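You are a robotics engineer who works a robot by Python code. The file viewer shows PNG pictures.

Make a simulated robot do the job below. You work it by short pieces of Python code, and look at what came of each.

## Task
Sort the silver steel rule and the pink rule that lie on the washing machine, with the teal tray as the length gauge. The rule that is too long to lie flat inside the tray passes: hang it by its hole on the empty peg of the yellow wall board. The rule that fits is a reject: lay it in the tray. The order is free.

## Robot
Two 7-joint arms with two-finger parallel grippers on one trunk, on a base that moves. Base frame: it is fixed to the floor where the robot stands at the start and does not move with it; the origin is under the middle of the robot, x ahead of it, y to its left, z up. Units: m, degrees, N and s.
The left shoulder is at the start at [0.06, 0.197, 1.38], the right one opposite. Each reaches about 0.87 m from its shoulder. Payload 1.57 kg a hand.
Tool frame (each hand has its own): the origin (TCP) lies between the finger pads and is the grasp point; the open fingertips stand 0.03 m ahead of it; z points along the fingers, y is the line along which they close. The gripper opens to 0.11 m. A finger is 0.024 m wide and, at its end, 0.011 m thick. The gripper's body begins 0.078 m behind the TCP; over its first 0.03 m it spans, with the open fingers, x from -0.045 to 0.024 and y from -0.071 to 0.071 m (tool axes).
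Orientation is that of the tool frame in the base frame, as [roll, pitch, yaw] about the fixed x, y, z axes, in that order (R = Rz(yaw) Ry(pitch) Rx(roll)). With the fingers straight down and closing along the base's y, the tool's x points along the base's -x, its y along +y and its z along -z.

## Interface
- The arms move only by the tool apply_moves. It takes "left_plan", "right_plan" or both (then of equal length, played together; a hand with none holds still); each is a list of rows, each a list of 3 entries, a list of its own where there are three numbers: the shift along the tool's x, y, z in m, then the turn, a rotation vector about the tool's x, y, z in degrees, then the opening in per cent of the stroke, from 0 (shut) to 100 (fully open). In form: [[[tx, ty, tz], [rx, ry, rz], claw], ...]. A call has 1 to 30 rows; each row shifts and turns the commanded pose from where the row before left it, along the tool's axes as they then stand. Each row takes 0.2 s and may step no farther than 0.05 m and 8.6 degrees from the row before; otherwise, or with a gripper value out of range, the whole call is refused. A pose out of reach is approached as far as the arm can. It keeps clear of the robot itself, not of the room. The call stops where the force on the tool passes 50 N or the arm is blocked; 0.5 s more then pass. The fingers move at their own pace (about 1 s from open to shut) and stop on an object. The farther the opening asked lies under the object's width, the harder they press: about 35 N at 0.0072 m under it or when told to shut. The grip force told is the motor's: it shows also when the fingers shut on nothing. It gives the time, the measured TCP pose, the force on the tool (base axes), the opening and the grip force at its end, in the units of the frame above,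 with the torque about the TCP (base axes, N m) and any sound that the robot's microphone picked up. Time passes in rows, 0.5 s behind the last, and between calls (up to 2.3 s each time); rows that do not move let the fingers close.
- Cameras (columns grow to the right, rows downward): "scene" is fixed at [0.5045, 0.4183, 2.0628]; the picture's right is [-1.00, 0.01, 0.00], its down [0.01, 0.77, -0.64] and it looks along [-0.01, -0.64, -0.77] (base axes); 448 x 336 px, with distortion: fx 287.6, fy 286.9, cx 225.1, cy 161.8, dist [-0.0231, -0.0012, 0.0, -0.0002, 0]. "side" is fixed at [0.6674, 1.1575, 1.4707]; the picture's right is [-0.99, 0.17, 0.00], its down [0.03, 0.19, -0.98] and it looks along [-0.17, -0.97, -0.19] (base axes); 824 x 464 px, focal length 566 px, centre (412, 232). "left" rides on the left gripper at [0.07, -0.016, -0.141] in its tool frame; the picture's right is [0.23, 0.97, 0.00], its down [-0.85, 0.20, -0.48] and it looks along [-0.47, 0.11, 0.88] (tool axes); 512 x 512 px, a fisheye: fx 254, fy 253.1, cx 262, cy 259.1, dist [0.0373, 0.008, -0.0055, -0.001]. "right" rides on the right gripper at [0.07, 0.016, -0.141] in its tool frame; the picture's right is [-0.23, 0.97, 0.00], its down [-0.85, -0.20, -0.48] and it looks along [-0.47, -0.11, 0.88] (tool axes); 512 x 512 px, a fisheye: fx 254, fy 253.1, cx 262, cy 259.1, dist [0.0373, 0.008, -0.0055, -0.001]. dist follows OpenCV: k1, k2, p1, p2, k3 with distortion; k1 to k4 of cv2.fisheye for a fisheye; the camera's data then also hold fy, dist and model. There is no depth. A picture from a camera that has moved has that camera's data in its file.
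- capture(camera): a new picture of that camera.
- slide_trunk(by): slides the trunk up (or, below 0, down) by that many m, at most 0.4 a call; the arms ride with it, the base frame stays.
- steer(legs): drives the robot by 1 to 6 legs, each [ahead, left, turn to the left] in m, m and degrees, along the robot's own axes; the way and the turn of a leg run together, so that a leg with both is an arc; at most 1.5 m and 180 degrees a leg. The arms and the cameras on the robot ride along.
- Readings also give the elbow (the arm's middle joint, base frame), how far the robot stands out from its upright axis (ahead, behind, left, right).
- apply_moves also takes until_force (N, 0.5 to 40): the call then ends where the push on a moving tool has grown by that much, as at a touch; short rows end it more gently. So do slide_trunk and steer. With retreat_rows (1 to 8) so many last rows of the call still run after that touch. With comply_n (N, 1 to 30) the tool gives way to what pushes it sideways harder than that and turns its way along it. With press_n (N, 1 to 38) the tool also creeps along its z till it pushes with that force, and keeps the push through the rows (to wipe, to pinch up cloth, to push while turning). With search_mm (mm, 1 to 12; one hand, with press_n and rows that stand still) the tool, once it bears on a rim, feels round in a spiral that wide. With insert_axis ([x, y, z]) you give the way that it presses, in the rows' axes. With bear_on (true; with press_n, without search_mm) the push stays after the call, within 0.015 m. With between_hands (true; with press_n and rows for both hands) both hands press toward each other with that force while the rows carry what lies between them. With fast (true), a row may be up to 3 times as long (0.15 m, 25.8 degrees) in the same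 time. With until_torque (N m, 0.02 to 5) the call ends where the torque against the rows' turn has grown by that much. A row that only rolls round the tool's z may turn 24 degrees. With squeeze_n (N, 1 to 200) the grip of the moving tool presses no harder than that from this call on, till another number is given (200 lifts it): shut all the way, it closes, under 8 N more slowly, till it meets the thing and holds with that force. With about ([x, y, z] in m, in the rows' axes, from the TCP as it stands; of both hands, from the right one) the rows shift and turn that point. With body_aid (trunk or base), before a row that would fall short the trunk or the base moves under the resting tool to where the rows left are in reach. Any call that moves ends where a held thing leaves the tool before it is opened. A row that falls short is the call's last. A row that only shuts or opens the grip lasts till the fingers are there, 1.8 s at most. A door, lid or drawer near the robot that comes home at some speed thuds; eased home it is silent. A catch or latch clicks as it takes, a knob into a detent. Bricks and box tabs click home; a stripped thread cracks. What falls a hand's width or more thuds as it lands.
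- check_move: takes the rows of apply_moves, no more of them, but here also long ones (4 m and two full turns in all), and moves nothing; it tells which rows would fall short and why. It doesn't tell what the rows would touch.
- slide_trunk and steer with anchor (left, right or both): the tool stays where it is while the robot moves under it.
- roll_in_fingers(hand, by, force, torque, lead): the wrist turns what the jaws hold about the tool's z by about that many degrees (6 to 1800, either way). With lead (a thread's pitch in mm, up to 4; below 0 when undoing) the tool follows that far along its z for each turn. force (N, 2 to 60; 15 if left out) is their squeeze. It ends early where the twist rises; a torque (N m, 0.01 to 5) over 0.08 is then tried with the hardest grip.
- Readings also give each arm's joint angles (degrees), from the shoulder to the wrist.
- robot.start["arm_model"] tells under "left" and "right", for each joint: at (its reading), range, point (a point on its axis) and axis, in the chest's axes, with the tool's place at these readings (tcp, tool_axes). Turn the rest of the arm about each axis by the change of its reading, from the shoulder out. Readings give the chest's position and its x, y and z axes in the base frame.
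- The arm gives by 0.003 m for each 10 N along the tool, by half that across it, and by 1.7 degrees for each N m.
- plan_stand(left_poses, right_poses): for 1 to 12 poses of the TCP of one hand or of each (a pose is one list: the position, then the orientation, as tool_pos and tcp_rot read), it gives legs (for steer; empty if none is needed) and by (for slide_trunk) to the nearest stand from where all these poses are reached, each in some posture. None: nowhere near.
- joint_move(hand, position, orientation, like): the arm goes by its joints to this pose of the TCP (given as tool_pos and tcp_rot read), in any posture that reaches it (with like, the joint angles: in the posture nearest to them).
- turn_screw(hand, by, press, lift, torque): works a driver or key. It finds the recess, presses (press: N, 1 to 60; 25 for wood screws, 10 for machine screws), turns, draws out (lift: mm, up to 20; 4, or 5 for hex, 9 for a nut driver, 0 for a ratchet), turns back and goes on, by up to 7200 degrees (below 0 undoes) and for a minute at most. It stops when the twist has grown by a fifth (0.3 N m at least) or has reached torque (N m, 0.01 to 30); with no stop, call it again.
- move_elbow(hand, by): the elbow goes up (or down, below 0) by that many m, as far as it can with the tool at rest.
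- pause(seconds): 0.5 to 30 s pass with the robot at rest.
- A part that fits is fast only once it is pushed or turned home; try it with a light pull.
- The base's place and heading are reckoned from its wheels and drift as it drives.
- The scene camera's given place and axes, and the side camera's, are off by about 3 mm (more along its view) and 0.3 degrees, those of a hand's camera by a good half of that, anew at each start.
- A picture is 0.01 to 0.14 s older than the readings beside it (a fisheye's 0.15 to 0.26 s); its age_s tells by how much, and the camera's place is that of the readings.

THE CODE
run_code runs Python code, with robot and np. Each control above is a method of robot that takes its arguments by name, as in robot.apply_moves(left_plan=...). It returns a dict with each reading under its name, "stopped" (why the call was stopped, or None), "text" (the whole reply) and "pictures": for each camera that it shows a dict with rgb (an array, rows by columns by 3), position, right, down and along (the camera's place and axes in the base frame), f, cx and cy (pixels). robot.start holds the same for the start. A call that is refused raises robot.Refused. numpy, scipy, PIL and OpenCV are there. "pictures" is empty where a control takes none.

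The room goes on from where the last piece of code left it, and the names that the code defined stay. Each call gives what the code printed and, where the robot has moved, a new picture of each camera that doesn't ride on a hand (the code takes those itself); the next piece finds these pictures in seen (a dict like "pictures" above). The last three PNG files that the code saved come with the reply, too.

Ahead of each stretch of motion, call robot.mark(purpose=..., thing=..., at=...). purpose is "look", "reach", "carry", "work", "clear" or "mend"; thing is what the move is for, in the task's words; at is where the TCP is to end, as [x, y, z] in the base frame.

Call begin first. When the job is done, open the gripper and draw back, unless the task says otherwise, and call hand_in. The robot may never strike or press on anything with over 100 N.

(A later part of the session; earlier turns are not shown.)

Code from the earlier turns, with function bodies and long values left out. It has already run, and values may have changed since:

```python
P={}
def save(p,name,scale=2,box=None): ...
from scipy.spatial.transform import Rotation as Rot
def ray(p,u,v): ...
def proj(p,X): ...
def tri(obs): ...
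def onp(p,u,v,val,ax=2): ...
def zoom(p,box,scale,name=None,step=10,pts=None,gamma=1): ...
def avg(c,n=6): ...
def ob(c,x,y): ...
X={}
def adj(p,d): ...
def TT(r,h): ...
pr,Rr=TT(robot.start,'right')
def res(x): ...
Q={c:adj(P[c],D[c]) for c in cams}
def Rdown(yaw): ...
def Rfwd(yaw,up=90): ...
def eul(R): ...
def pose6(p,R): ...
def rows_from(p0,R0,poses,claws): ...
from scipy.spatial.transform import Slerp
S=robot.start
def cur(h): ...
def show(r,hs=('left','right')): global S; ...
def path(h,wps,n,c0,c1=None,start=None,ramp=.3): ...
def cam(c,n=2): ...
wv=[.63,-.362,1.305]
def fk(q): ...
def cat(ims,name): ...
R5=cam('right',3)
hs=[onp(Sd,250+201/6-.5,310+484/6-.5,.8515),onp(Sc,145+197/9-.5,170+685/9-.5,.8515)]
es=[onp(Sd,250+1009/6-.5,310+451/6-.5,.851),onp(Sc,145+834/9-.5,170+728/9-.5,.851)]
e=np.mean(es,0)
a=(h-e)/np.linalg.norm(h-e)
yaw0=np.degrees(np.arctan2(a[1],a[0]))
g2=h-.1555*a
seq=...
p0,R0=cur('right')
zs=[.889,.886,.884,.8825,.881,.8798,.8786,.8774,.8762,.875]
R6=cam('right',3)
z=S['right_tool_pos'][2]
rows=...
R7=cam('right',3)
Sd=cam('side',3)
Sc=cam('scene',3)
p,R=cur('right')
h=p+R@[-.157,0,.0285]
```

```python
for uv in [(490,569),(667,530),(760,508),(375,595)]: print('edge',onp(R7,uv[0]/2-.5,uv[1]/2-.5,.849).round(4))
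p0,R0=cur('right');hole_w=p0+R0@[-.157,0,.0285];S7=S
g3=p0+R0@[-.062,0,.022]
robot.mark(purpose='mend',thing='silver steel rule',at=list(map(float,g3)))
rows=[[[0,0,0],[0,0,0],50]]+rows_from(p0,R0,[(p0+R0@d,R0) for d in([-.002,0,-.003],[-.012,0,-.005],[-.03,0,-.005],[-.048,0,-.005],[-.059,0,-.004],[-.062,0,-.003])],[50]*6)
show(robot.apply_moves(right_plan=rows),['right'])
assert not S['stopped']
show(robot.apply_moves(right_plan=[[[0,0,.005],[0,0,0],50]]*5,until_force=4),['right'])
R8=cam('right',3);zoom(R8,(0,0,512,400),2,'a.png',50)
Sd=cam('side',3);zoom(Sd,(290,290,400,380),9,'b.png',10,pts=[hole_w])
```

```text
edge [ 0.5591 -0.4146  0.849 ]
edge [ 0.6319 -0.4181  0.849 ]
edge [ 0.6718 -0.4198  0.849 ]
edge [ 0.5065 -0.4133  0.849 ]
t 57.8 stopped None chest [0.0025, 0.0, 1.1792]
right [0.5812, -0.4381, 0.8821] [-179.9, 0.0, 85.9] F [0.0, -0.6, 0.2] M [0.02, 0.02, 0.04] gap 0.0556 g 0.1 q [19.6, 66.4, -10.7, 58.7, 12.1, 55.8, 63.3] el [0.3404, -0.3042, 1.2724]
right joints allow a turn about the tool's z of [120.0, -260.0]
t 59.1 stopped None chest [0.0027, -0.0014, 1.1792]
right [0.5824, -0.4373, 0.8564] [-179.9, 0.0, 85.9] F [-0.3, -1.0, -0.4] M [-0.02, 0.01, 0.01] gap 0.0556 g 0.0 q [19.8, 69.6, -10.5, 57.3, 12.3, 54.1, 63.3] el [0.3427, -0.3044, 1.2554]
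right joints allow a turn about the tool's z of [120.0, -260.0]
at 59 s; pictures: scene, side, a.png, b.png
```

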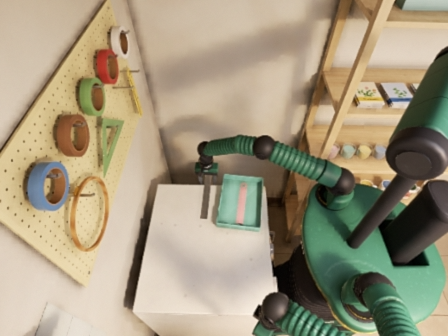

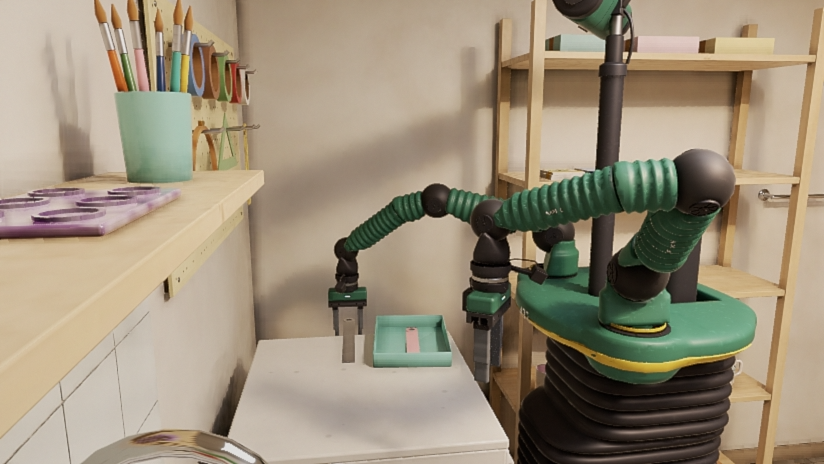

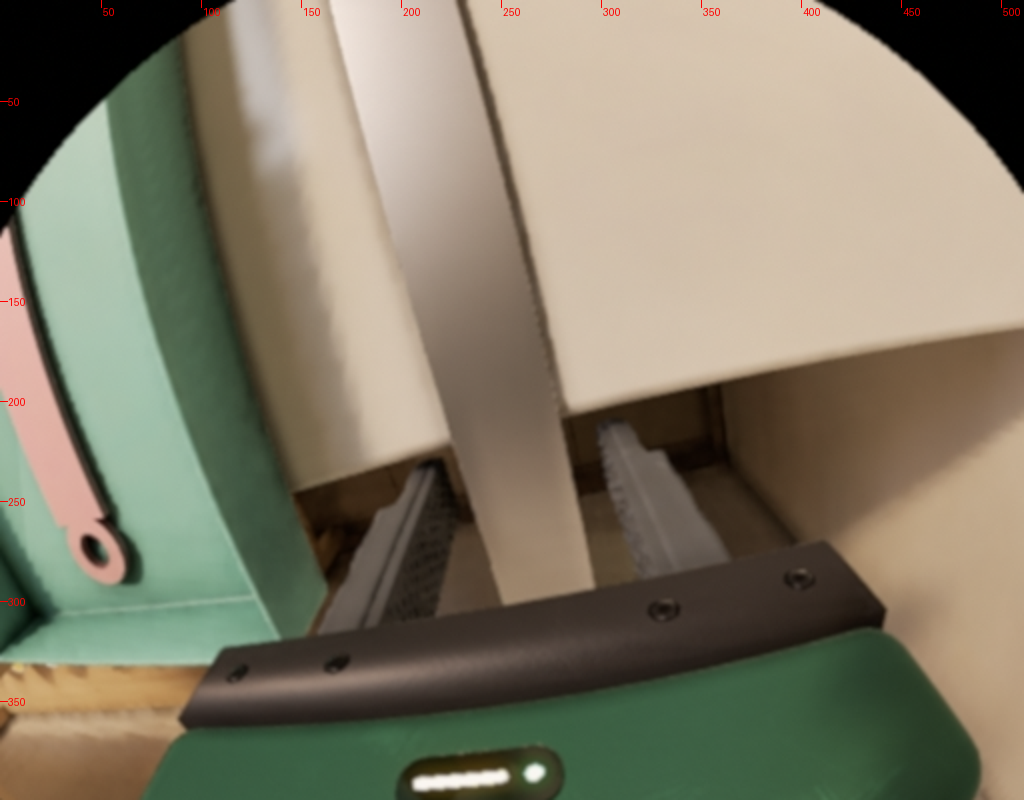

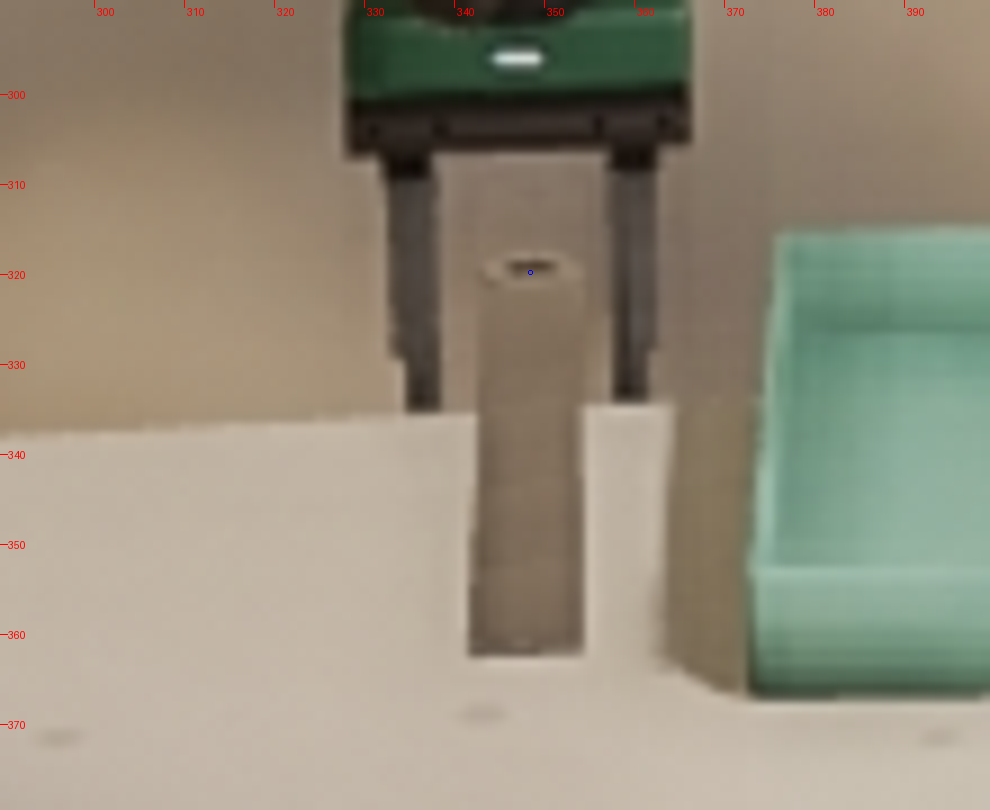

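```python
show(robot.apply_moves(right_plan=[[[0,0,0],[0,0,0],0]]*2,squeeze_n=30),['right'])
R9=cam('right',3);p,R=cur('right');hole_t=R.T@(hole_w-p);print(hole_t);hole_t[1]=0
assert .029<S['right_finger_gap']<.035
robot.mark(purpose='carry',thing='silver steel rule',at=[.843,-.426,1.347])
show(robot.apply_moves(right_plan=path('right',[([.583,-.437,.893],Rdown(-94.1)),([.590,-.422,.925],Rfwd(-93,2))],7,0)),['right'])
R10=cam('right',3)
cat([zoom(R9,(130,0,370,330),3,None,20),zoom(R10,(130,0,370,330),3,None,20)],'a.png')
p,R=cur('right')
Sd=cam('side',3);zoom(Sd,(290,270,400,370),9,'b.png',10,pts=[p+R@hole_t,p+R@(hole_t+[.3125,0,0])])
for w in([.68,-.37,1.35],[.70,-.38,1.35],[.68,-.36,1.35],[.66,-.36,1.33],[.70,-.37,1.355],[.72,-.38,1.36]):
    pt=Rfwd(-1.9,90).T@(X['peg_tip']-w);print(w,proj(R10,p+R@pt).round())
```

```text
t 60.5 stopped None chest [0.0028, -0.0014, 1.1792]
right [0.5821, -0.4377, 0.8564] [179.8, -0.2, 85.9] F [0.8, 0.5, -0.3] M [-0.02, -0.03, 0.01] gap 0.0328 g 27.0 q [19.9, 69.3, -10.4, 57.9, 12.4, 53.5, 63.1] el [0.3445, -0.3052, 1.2566]
left_mean force [-0.22, -0.03, 0.17]
right_mean force [-0.08, -0.19, 0.29]
right joints allow a turn about the tool's z of [120.0, -260.0]
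[-0.09500185 -0.00064996  0.00416616]
t 62.3 stopped None chest [0.0027, -0.0011, 1.1792]
right [0.5888, -0.4218, 0.9257] [-179.9, 2.1, 86.9] F [-0.2, -0.3, -0.9] M [-0.04, 0.0, -0.01] gap 0.0328 g 27.6 q [16.1, 60.8, -12.4, 61.4, 10.6, 57.9, 65.4] el [0.3334, -0.2853, 1.3016]
right joints allow a turn about the tool's z of [120.0, -270.0]
[0.68, -0.37, 1.35] [242. 280.]
[0.7, -0.38, 1.35] [248. 287.]
[0.68, -0.36, 1.35] [235. 281.]
[0.66, -0.36, 1.33] [240. 284.]
[0.7, -0.37, 1.355] [239. 285.]
[0.72, -0.38, 1.36] [245. 290.]
at 62 s; pictures: scene, side, a.png, b.png
```

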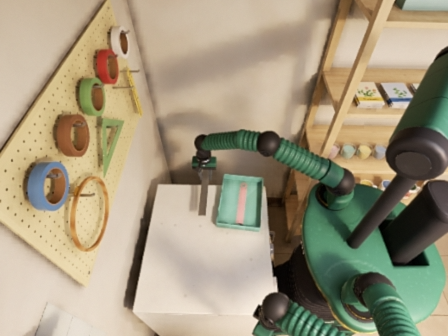

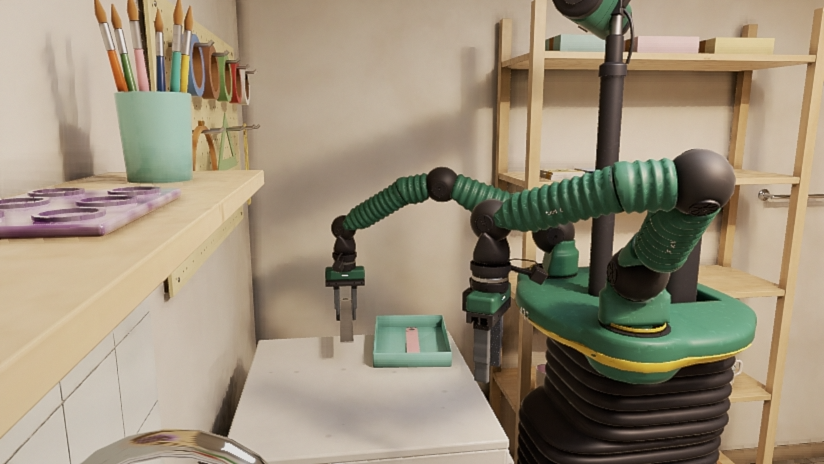

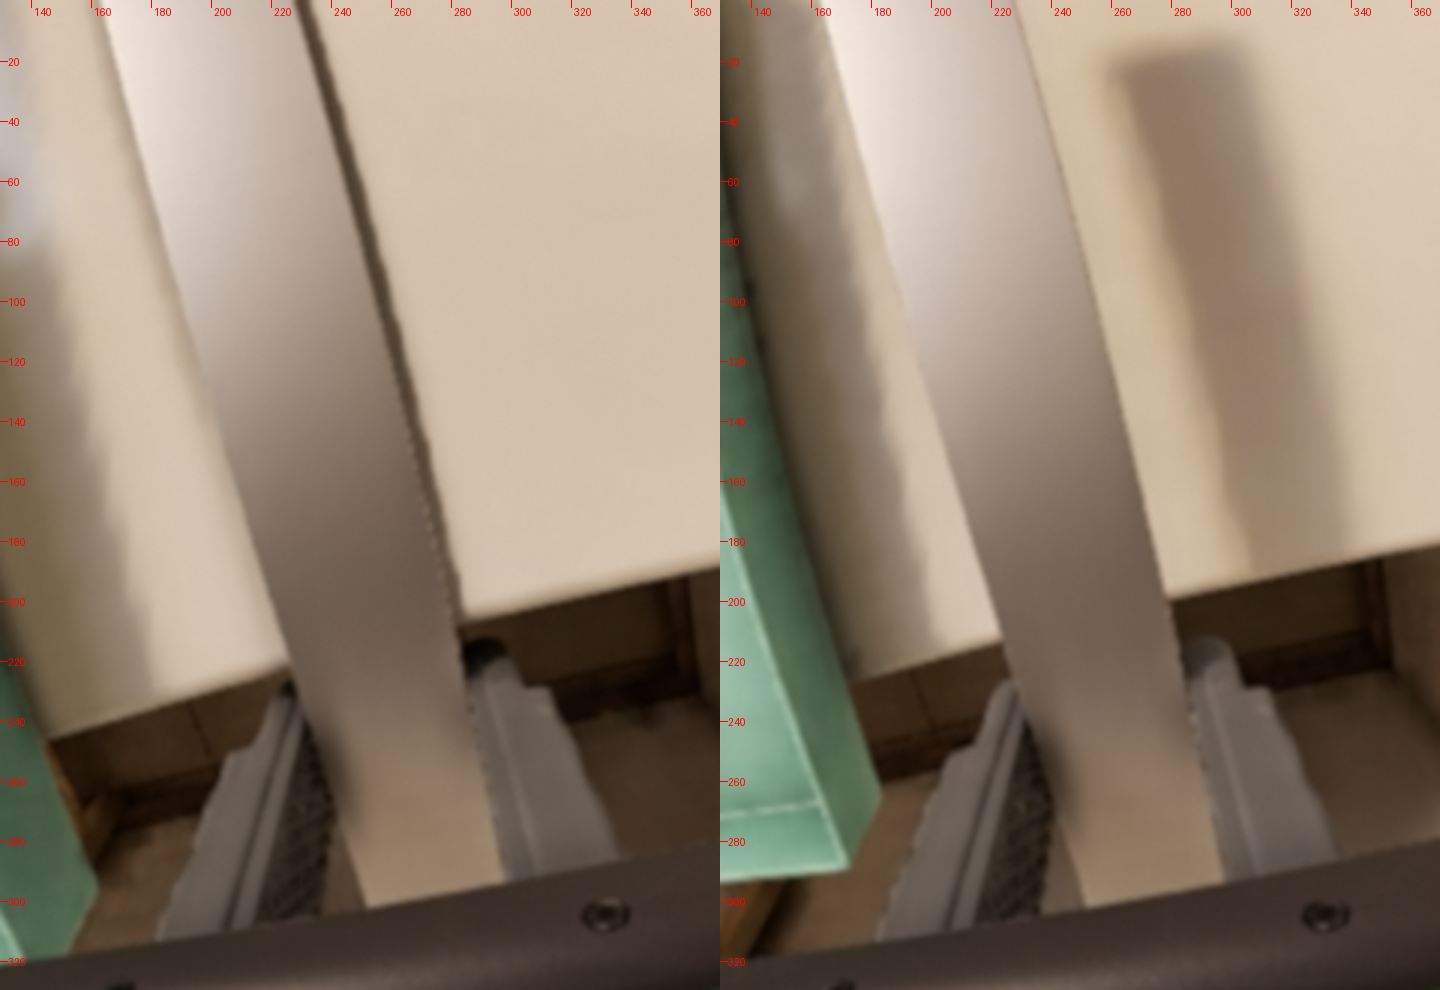

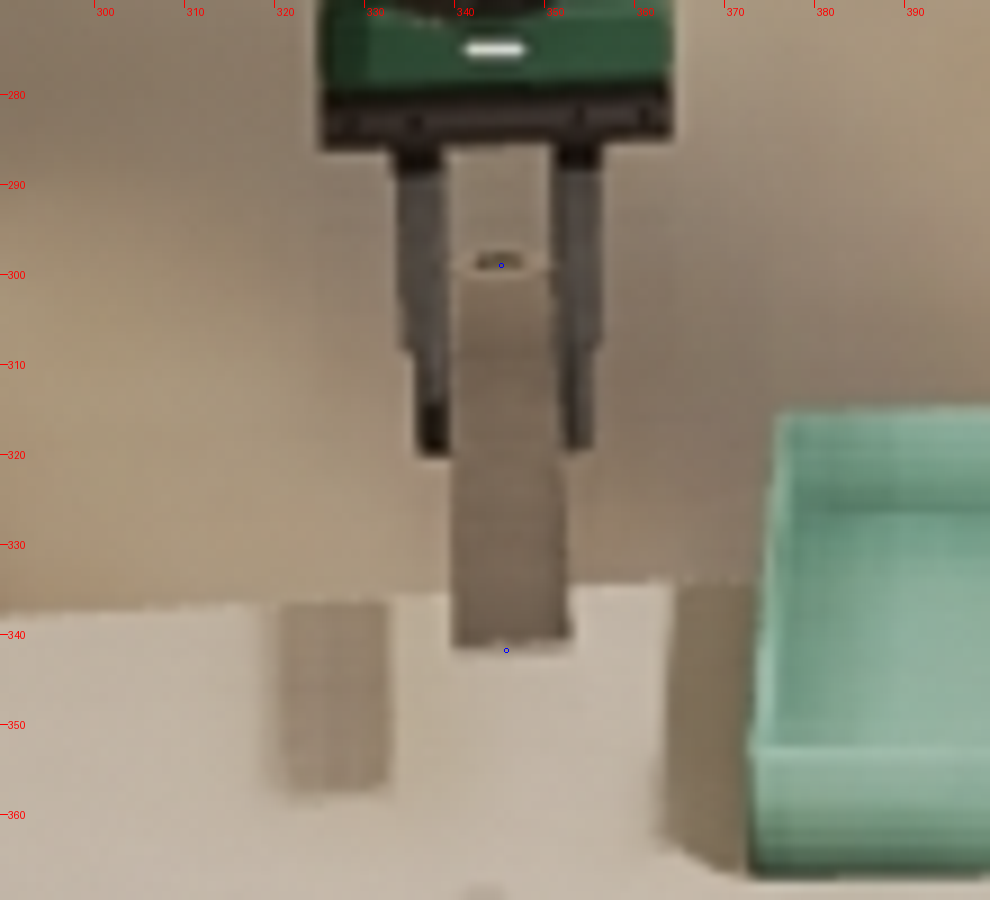

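```python
from scipy.ndimage import gaussian_filter1d, map_coordinates
def edge_u(p,v,u0,w=4):
    g=p['rgb'].astype(float).mean(2);us=np.arange(-w,w+.01,.05)
    prof=np.mean([map_coordinates(g,[np.full_like(us,v+d),u0+us+.28*d],order=3) for d in range(-4,5)],0)
    gr=np.abs(gaussian_filter1d(prof,10,order=1));return u0+us[np.argmax(gr)]
E=[(15,168),(50,177.5),(200,221),(212,224.5),(288,247.5),(295,249.5),(15,232),(100,256),(190,277.5),(208,281.5)]
def edges(p): return np.round([edge_u(p,v,u) for v,u in E],2)
R11=cam('right',6)
for p_ in(R9,R10,R11):print(edges(p_))
print(robot.capture(camera='left').get('t'))
Sd=cam('side',4);L=cam('left',4);Sc=cam('scene',4)
print(Sd['rgb'][338:344,338:355,0])
zoom(L,(0,200,160,420),5,'a.png',10)
```

```text
[166.9  176.15 219.8  223.7  247.5  249.75 232.   254.7  280.7  281.  ]
[167.   176.2  219.95 223.3  247.55 249.75 232.55 255.15 276.2  281.  ]
[166.95 176.2  219.95 223.25 247.55 249.75 232.55 255.15 276.2  280.95]
None
[[189 190 132 107 110 110 112 112 112 112 112 110 108 102 100 159 197]
 [188 190 129 105 108 109 109 108 110 110 110 109 107 100  91 138 196]
 [189 191 128 102 104 104 106 110 108 108 109 111 109 103  95 138 196]
 [189 188 132 108 109 111 123 139 129 123 132 144 140 144 148 170 196]
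 [188 190 172 163 162 162 162 164 162 162 163 164 164 165 174 182 194]
 [187 188 185 182 184 188 189 188 188 192 193 194 194 194 194 194 194]]
at 62 s; pictures: a.png
```

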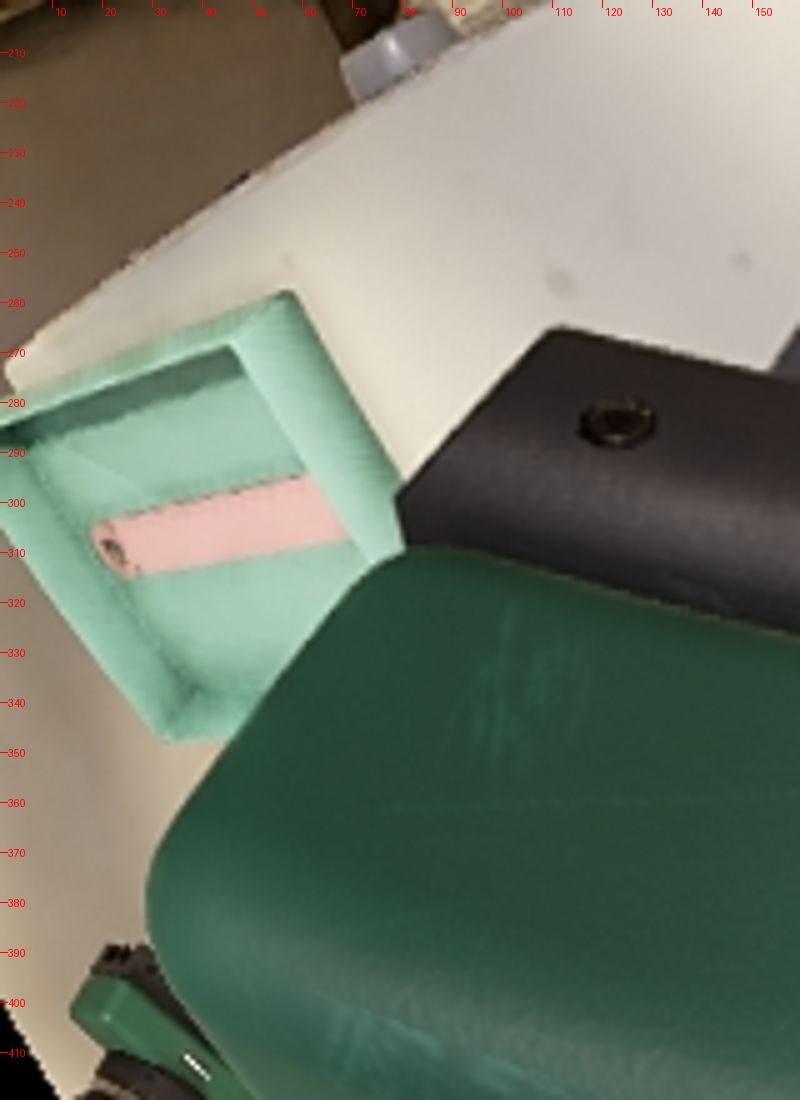

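```python
p0,R0=cur('right');Rend=Rfwd(-1.9,90)
sl=Slerp([0,1],Rot.from_matrix([R0,Rend]))
mid=(np.array([.645,-.375,1.13]),sl(.6).as_matrix());wv=np.array([.705,-.372,1.352])
rows=path('right',[mid],22,0,ramp=.3)
rows2=path('right',[(wv,Rend)],18,0,start=mid)
p,R=p0,R0
for i,rw in enumerate(rows+rows2):
    p=p+R@rw[0];R=R@Rot.from_rotvec(rw[1],degrees=True).as_matrix()
    if i%4==3: print(i,p.round(3),'low end',(p+R@(hole_t+[.3125,0,0])).round(3))
c=robot.check_move(right_plan=rows+rows_from(*mid,[(wv,Rend),([.79,-.425,1.357],Rend),([.85,-.427,1.346],Rend)],[0]*3));print(c['text'])
assert c['text'].startswith('every')
show(robot.apply_moves(right_plan=rows),['right'])
R12=cam('right',4);print(edges(R12))
zoom(R12,(0,0,512,400),2,'a.png',50)
p,R=cur('right');pts=[p+R@hole_t]+[p+R@(hole_t+[.3125,y,0]) for y in(-.017,.017)]
Sd=cam('side',3);zoom(Sd,(270,190,400,320),8,'b.png',10,pts=pts)
```

```text
3 [ 0.593 -0.418  0.942] low end [ 0.593 -0.202  0.917]
7 [ 0.606 -0.408  0.988] low end [ 0.577 -0.201  0.926]
11 [ 0.621 -0.395  1.041] low end [ 0.569 -0.213  0.934]
15 [ 0.635 -0.383  1.094] low end [ 0.574 -0.237  0.945]
19 [ 0.644 -0.376  1.126] low end [ 0.584 -0.256  0.955]
23 [ 0.647 -0.375  1.137] low end [ 0.588 -0.261  0.96 ]
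27 [ 0.661 -0.374  1.188] low end [ 0.61  -0.288  0.995]
31 [ 0.68  -0.373  1.259] low end [ 0.648 -0.326  1.049]
35 [ 0.698 -0.372  1.326] low end [ 0.691 -0.36   1.109]
39 [ 0.705 -0.372  1.352] low end [ 0.709 -0.372  1.135]
every row is in reach
t 67.4 stopped None chest [0.0024, 0.0005, 1.179]
right [0.645, -0.3741, 1.1311] [149.2, 52.1, 117.8] F [0.2, -0.2, -0.3] M [-0.02, 0.01, -0.04] gap 0.0328 g 27.5 q [-18.5, 29.1, -38.7, 110.0, -12.3, -11.0, 53.4] el [0.2342, -0.1627, 1.4377]
right joints allow a turn about the tool's z of [300.0, -80.0]
[167.25 177.7  219.   223.1  247.9  250.3  233.25 255.   275.85 281.45]
at 67 s; pictures: scene, side, a.png, b.png
```

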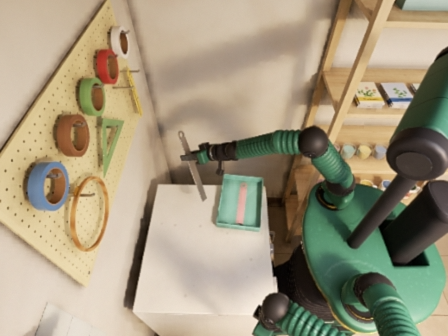

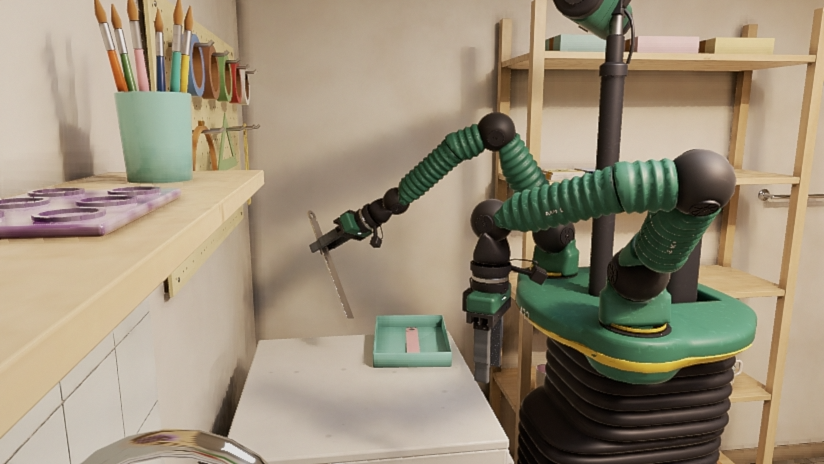

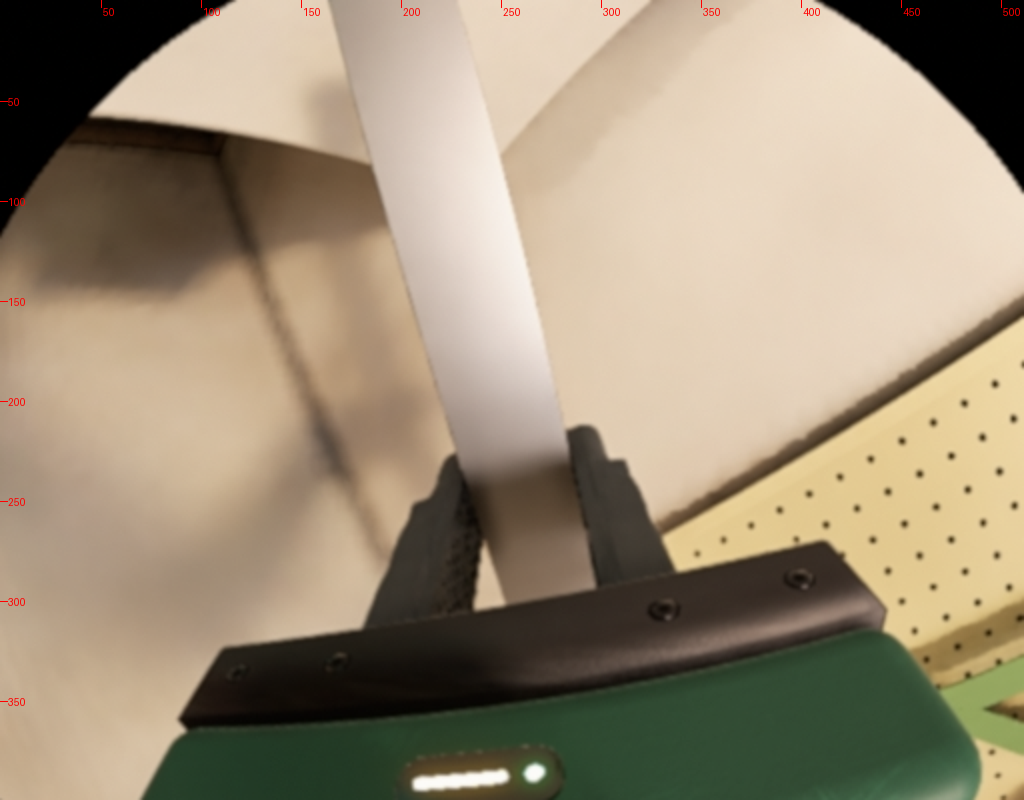

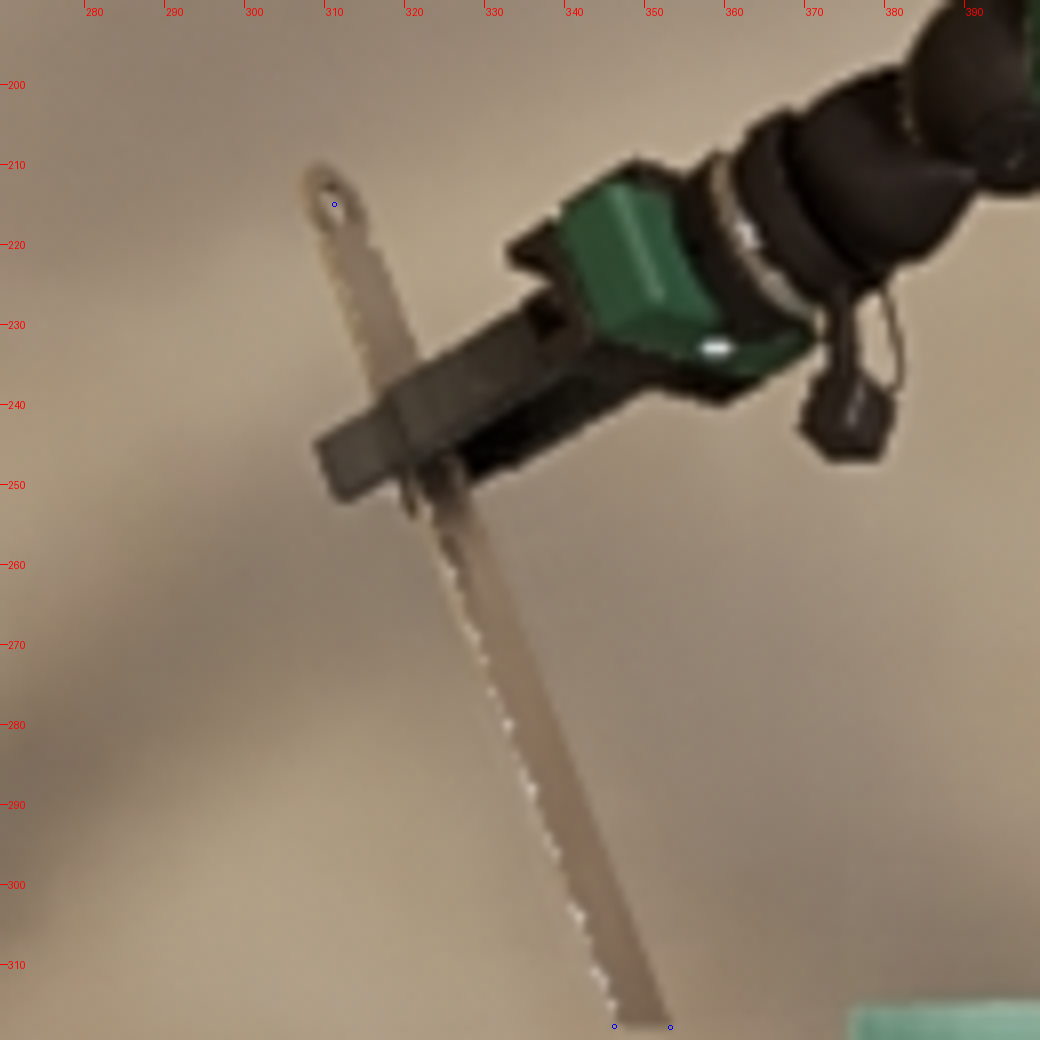

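```python
show(robot.apply_moves(right_plan=path('right',[(wv,Rend)],16,0)),['right'])
S13=S
R13=cam('right',6);Sd13=cam('side',4);Sc13=cam('scene',4);print(edges(R13))
# tool orientation from the camera's axes (Euler angles are coarse at this pitch)
def camR(p): return np.c_[p['right'],p['down'],p['along']]
Rc_t=Rr.T@camR(P['right'])
p,R=cur('right');Rb=camR(R13)@Rc_t.T;print(Rot.from_matrix(R.T@Rb).as_rotvec(degrees=True))
h=p+R@hole_t;print(h)
zoom(R13,(0,0,512,400),2,'a.png',50,pts=[X['peg_tip']])
u,v=proj(Sd13,h).astype(int);a=zoom(Sd13,(u-20,v-20,u+20,v+30),14,None,5,pts=[h]);print(u-20,v-20)
u,v=proj(Sc13,h).astype(int);b=zoom(Sc13,(u-20,v-20,u+20,v+30),14,None,5,pts=[h]);print(u-20,v-20)
cat([a,b],'b.png')
zoom(R13,(210,250,280,320),14,'c.png',5,pts=[X['peg_tip'],[.888,-.4275,1.446],[.822,-.4265,1.446]])
```

```text
t 70.9 stopped None chest [0.0024, 0.0003, 1.1792]
right [0.7048, -0.3734, 1.3513] [155.7, 89.9, 154.2] F [0.5, -0.1, -0.3] M [-0.02, 0.02, 0.03] gap 0.0328 g 27.4 q [-6.0, 23.9, -37.3, 96.4, -42.2, -41.3, 50.2] el [0.2153, -0.2062, 1.4498]
right joints allow a turn about the tool's z of [330.0, -180.0]
[167.7  176.95 220.25 223.85 247.6  246.45 232.   254.6  274.95 279.45]
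[ 0.28369583  0.14327825 -0.14742946]
[ 0.70911401 -0.37358122  1.44629508]
274 106
141 75
at 71 s; pictures: scene, side, a.png, b.png, c.png
```

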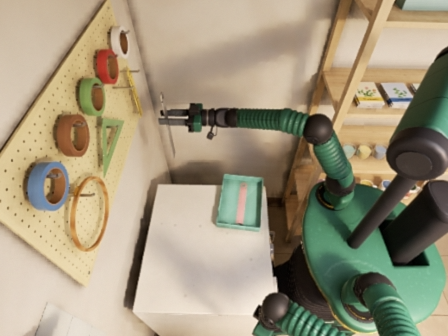

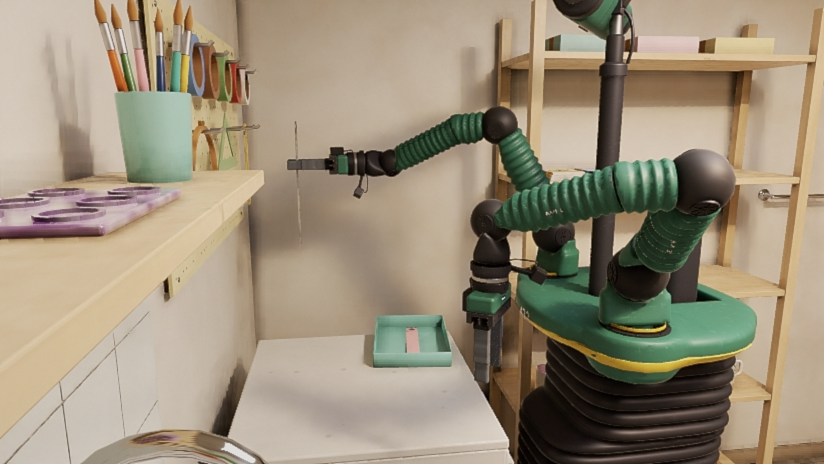

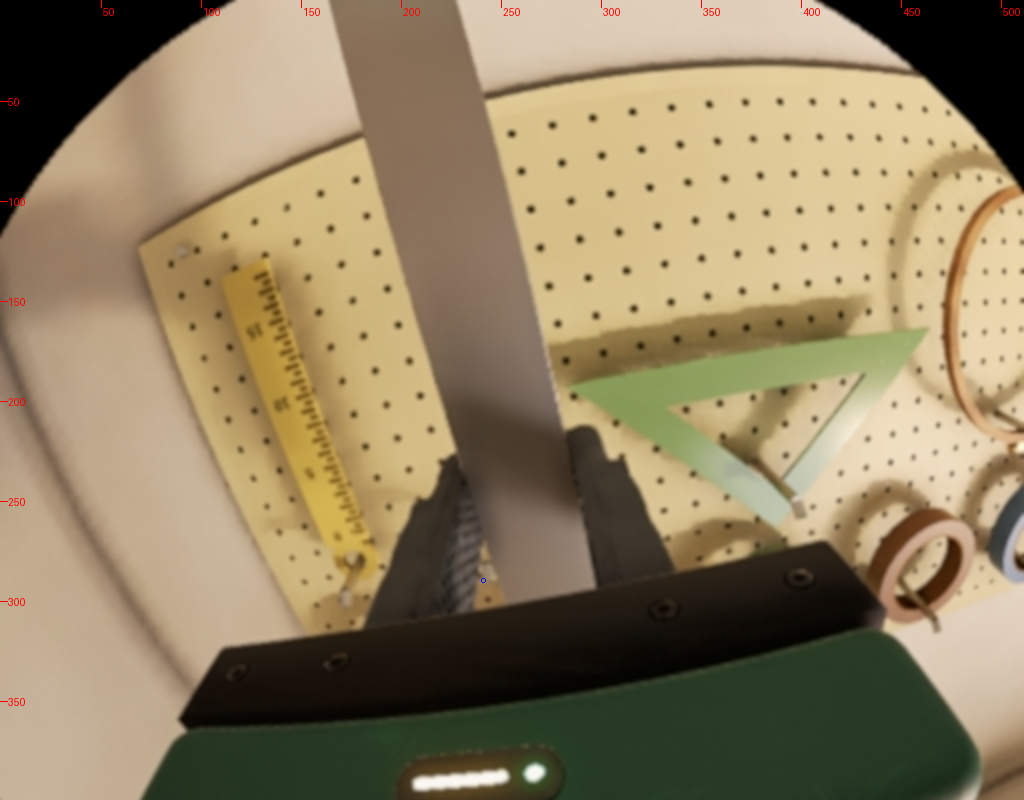

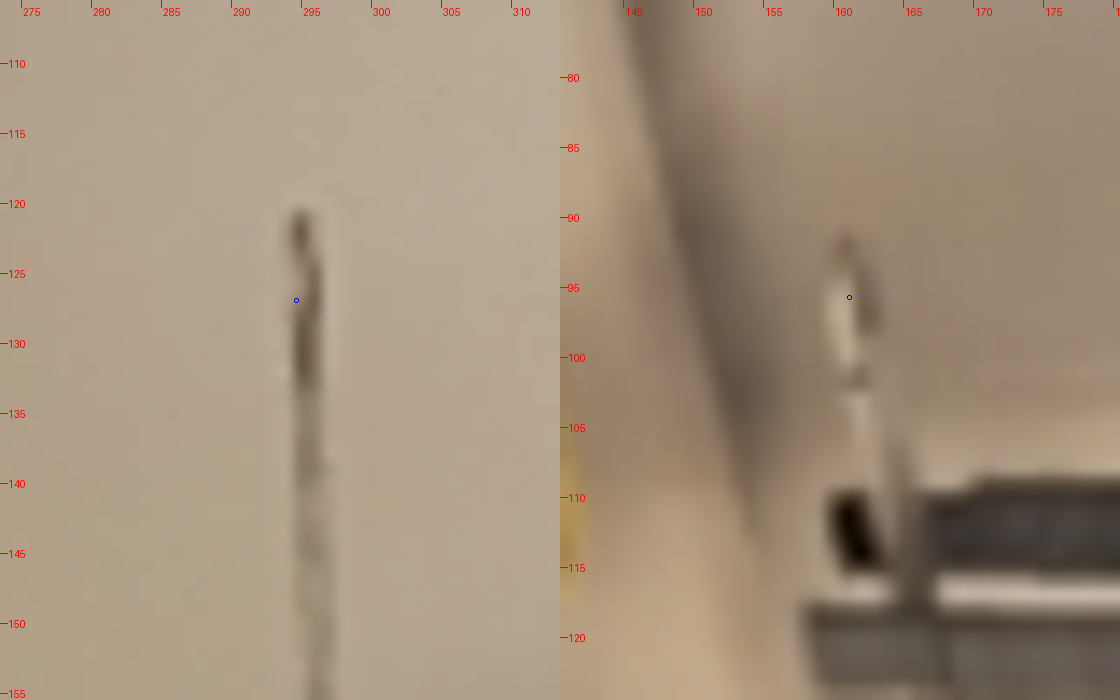

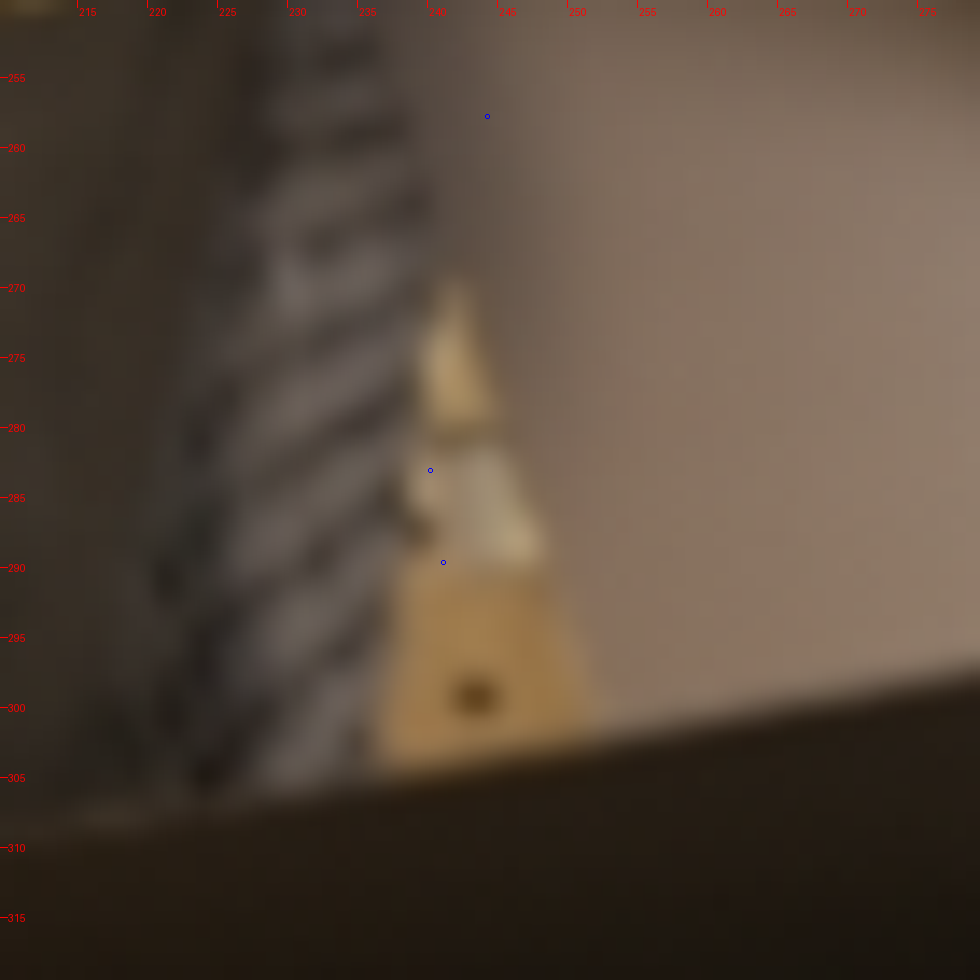

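```python
def edge_c(p,v,u0,w=4):
    g=p['rgb'].astype(float);us=np.arange(-w,w+.01,.05)
    gr=0
    for ch in range(3):
        prof=np.mean([map_coordinates(g[...,ch],[np.full_like(us,v+d),u0+us+.27*d],order=3) for d in range(-3,4)],0)
        gr=gr+gaussian_filter1d(prof,10,order=1)**2
    return u0+us[np.argmax(gr)]
Ls=np.array([onp(R13,edge_c(R13,v,u),v,.7075,0) for v,u in[(15,168),(50,177),(90,188),(130,200),(180,214),(205,221),(276,244),(297,250.5)]])
Rs=np.array([onp(R13,edge_c(R13,v,u),v,.7085,0) for v,u in[(15,232),(70,248),(95,254),(135,264),(155,269)]])
print(Ls.round(4),Rs.round(4))
fl=np.polyfit(Ls[:,2]-1.446,Ls[:,1],1);fr=np.polyfit(Rs[:,2]-1.446,Rs[:,1],1);print(fl,fr,(fl+fr)/2)
print('tip',onp(R13,245.3,287.5,.816,0),'ytip',onp(R13,172.7,299.5,.8133,0),'tri tip',onp(R13,399.5,256.5,.821,0))
print('triangle corner',onp(R13,284,193,.862,0),tri([(R13,284,193),(Q['scene'],123.7,120.3)]))
print('board corner',tri([(R13,68.5,123),(Q['left'],37,293.3)]))
print(tri([(R13,245.3,287.5),(Q['side'],254,124.8)]),tri([(R13,172.7,299.5),(Q['side'],258.3,124.6),(Q['scene'],137.9,70.4)]))
print('ring top',onp(Sd13,294.9,120.5,-.3735,1),'ring bottom',onp(Sd13,295.3,133.2,-.3735,1))
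for uv in[(248,125.5),(248,128.5),(252.5,127),(254,124.8),(254.5,123.6),(255.3,124.6)]:print(uv,onp(Sd13,*uv,-.4245,1).round(4))
print('scene peg y',onp(Sc13,122,87.3,1.446),'scene hole',onp(Sc13,161.3,96,1.446))
a=zoom(R13,(155,265,195,315),12,None,5);b=zoom(R13,(365,215,415,265),12,None,5);cat([a,b],'a.png')
cat([zoom(Sd13,(198,35,218,50),28,None,2),zoom(Sd13,(244,119,264,134),28,None,2)],'b.png')
```

```text
[[ 0.7075 -0.3903  1.1988]
 [ 0.7075 -0.3902  1.2226]
 [ 0.7075 -0.3902  1.2475]
 [ 0.7075 -0.39    1.2713]
 [ 0.7075 -0.3898  1.3013]
 [ 0.7075 -0.3896  1.317 ]
 [ 0.7075 -0.3898  1.3679]
 [ 0.7075 -0.3892  1.3863]] [[ 0.7085 -0.3569  1.2117]
 [ 0.7085 -0.3567  1.2459]
 [ 0.7085 -0.3567  1.2604]
 [ 0.7085 -0.3568  1.2832]
 [ 0.7085 -0.3568  1.2947]]
[ 0.00498881 -0.38910651] [ 0.00060647 -0.35668693] [ 0.00279764 -0.37289672]
tip [ 0.816      -0.42047969  1.44971314] ytip [ 0.8133     -0.51959515  1.44841694] tri tip [ 0.821      -0.22538314  1.45018631]
triangle corner [ 0.862      -0.35248349  1.35724246] (array([ 0.85675592, -0.35223063,  1.35565119]), [array([ 0.2, -0.3]), array([ 0. , -0.1])])
board corner (array([ 0.87678084, -0.61913664,  1.17801755]), [array([-1.1,  1. ]), array([0.5, 0.2])])
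(array([ 0.81621443, -0.42074201,  1.45099688]), [array([0.1, 0.8]), array([-0.2,  0.3])]) (array([ 0.81392665, -0.52068024,  1.45029987]), [array([-0. ,  0.9]), array([-0.2,  0.3]), array([-0.1,  0. ])])
ring top [ 0.70773718 -0.3735      1.46272033] ring bottom [ 0.70811517 -0.3735      1.43024249]
(248, 125.5) [ 0.8315 -0.4245  1.45  ]
(248, 128.5) [ 0.832  -0.4245  1.4422]
(252.5, 127) [ 0.8202 -0.4245  1.446 ]
(254, 124.8) [ 0.816  -0.4245  1.4517]
(254.5, 123.6) [ 0.8146 -0.4245  1.4549]
(255.3, 124.6) [ 0.8127 -0.4245  1.4522]
scene peg y [ 0.8535033  -0.42402108  1.446     ] scene hole [ 0.70854827 -0.37260097  1.446     ]
at 71 s; pictures: a.png, b.png
```

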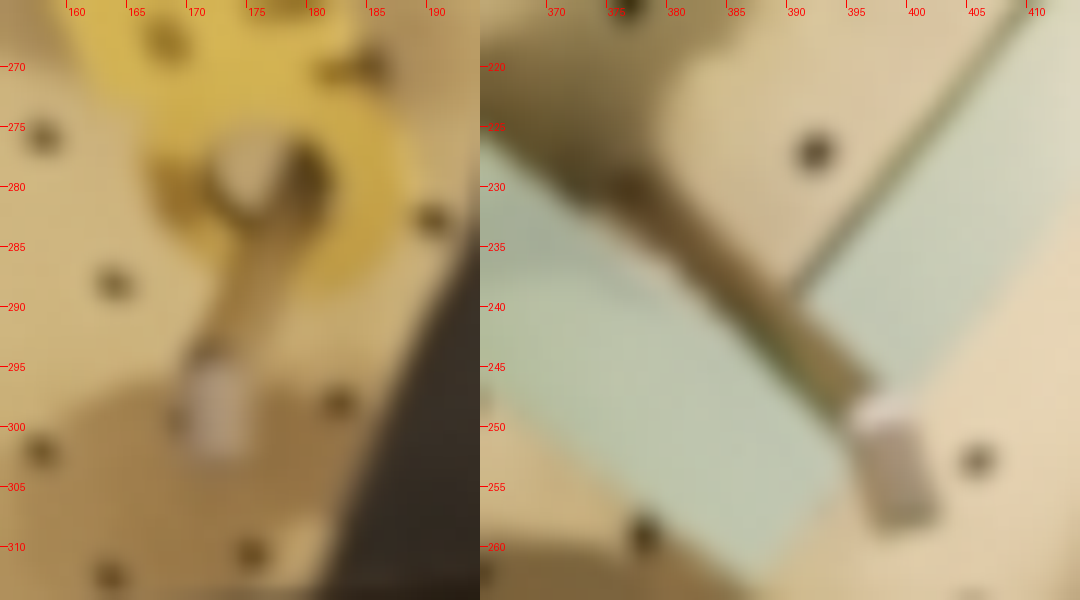

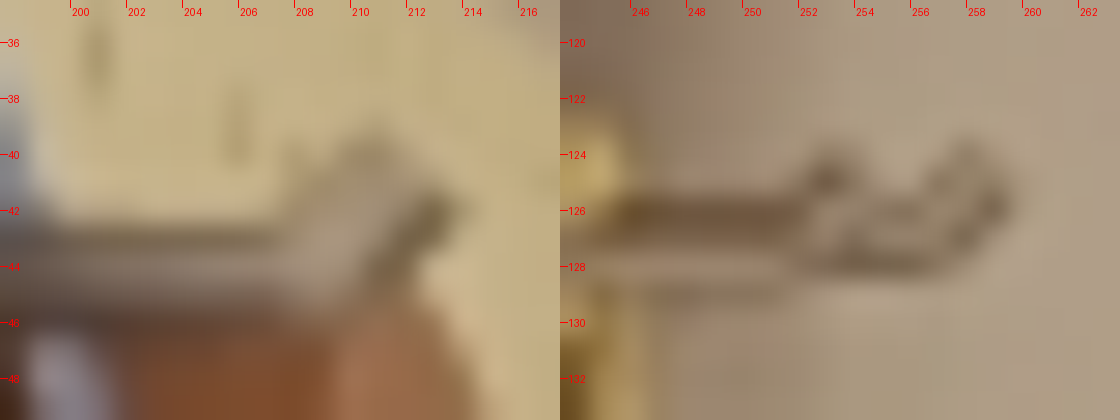

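```python
p0,R0=cur('right')
R0=Rend  # as commanded; the readings differ only by noise
show(robot.apply_moves(right_plan=path('right',[([.765,-.415,1.354],Rend),([.795,-.4214,1.3548],Rend)],10,0,start=(p0,R0))),['right'])
def look(n=4):
    global Rn,Sdn,Scn
    Rn=cam('right',n);Sdn=cam('side',n);Scn=cam('scene',n)
    p,R=cur('right');h=p+Rend@hole_t;print('hole pred',h.round(4))
    zoom(Rn,(0,0,512,400),2,'a.png',50,pts=[[.8568,-.3522,1.3557]])
    cat([zoom(Sdn,(232,112,272,152),16,None,5,pts=[h]),zoom(Scn,(108,66,148,106),16,None,5,pts=[h])],'b.png')
look()
```

```text
t 73.8 stopped None chest [0.0031, -0.0001, 1.1799]
right [0.7958, -0.4216, 1.3543] [148.7, 89.9, 147.0] F [-0.9, 0.7, -0.5] M [0.0, 0.0, 0.0] gap 0.0328 g 27.4 q [5.3, 43.8, -35.0, 64.1, -50.8, -36.9, 71.2] el [0.2933, -0.2414, 1.3837]
right joints allow a turn about the tool's z of [350.0, -310.0]
hole pred [ 0.8    -0.4217  1.4493]
at 74 s; pictures: scene, side, a.png, b.png
```

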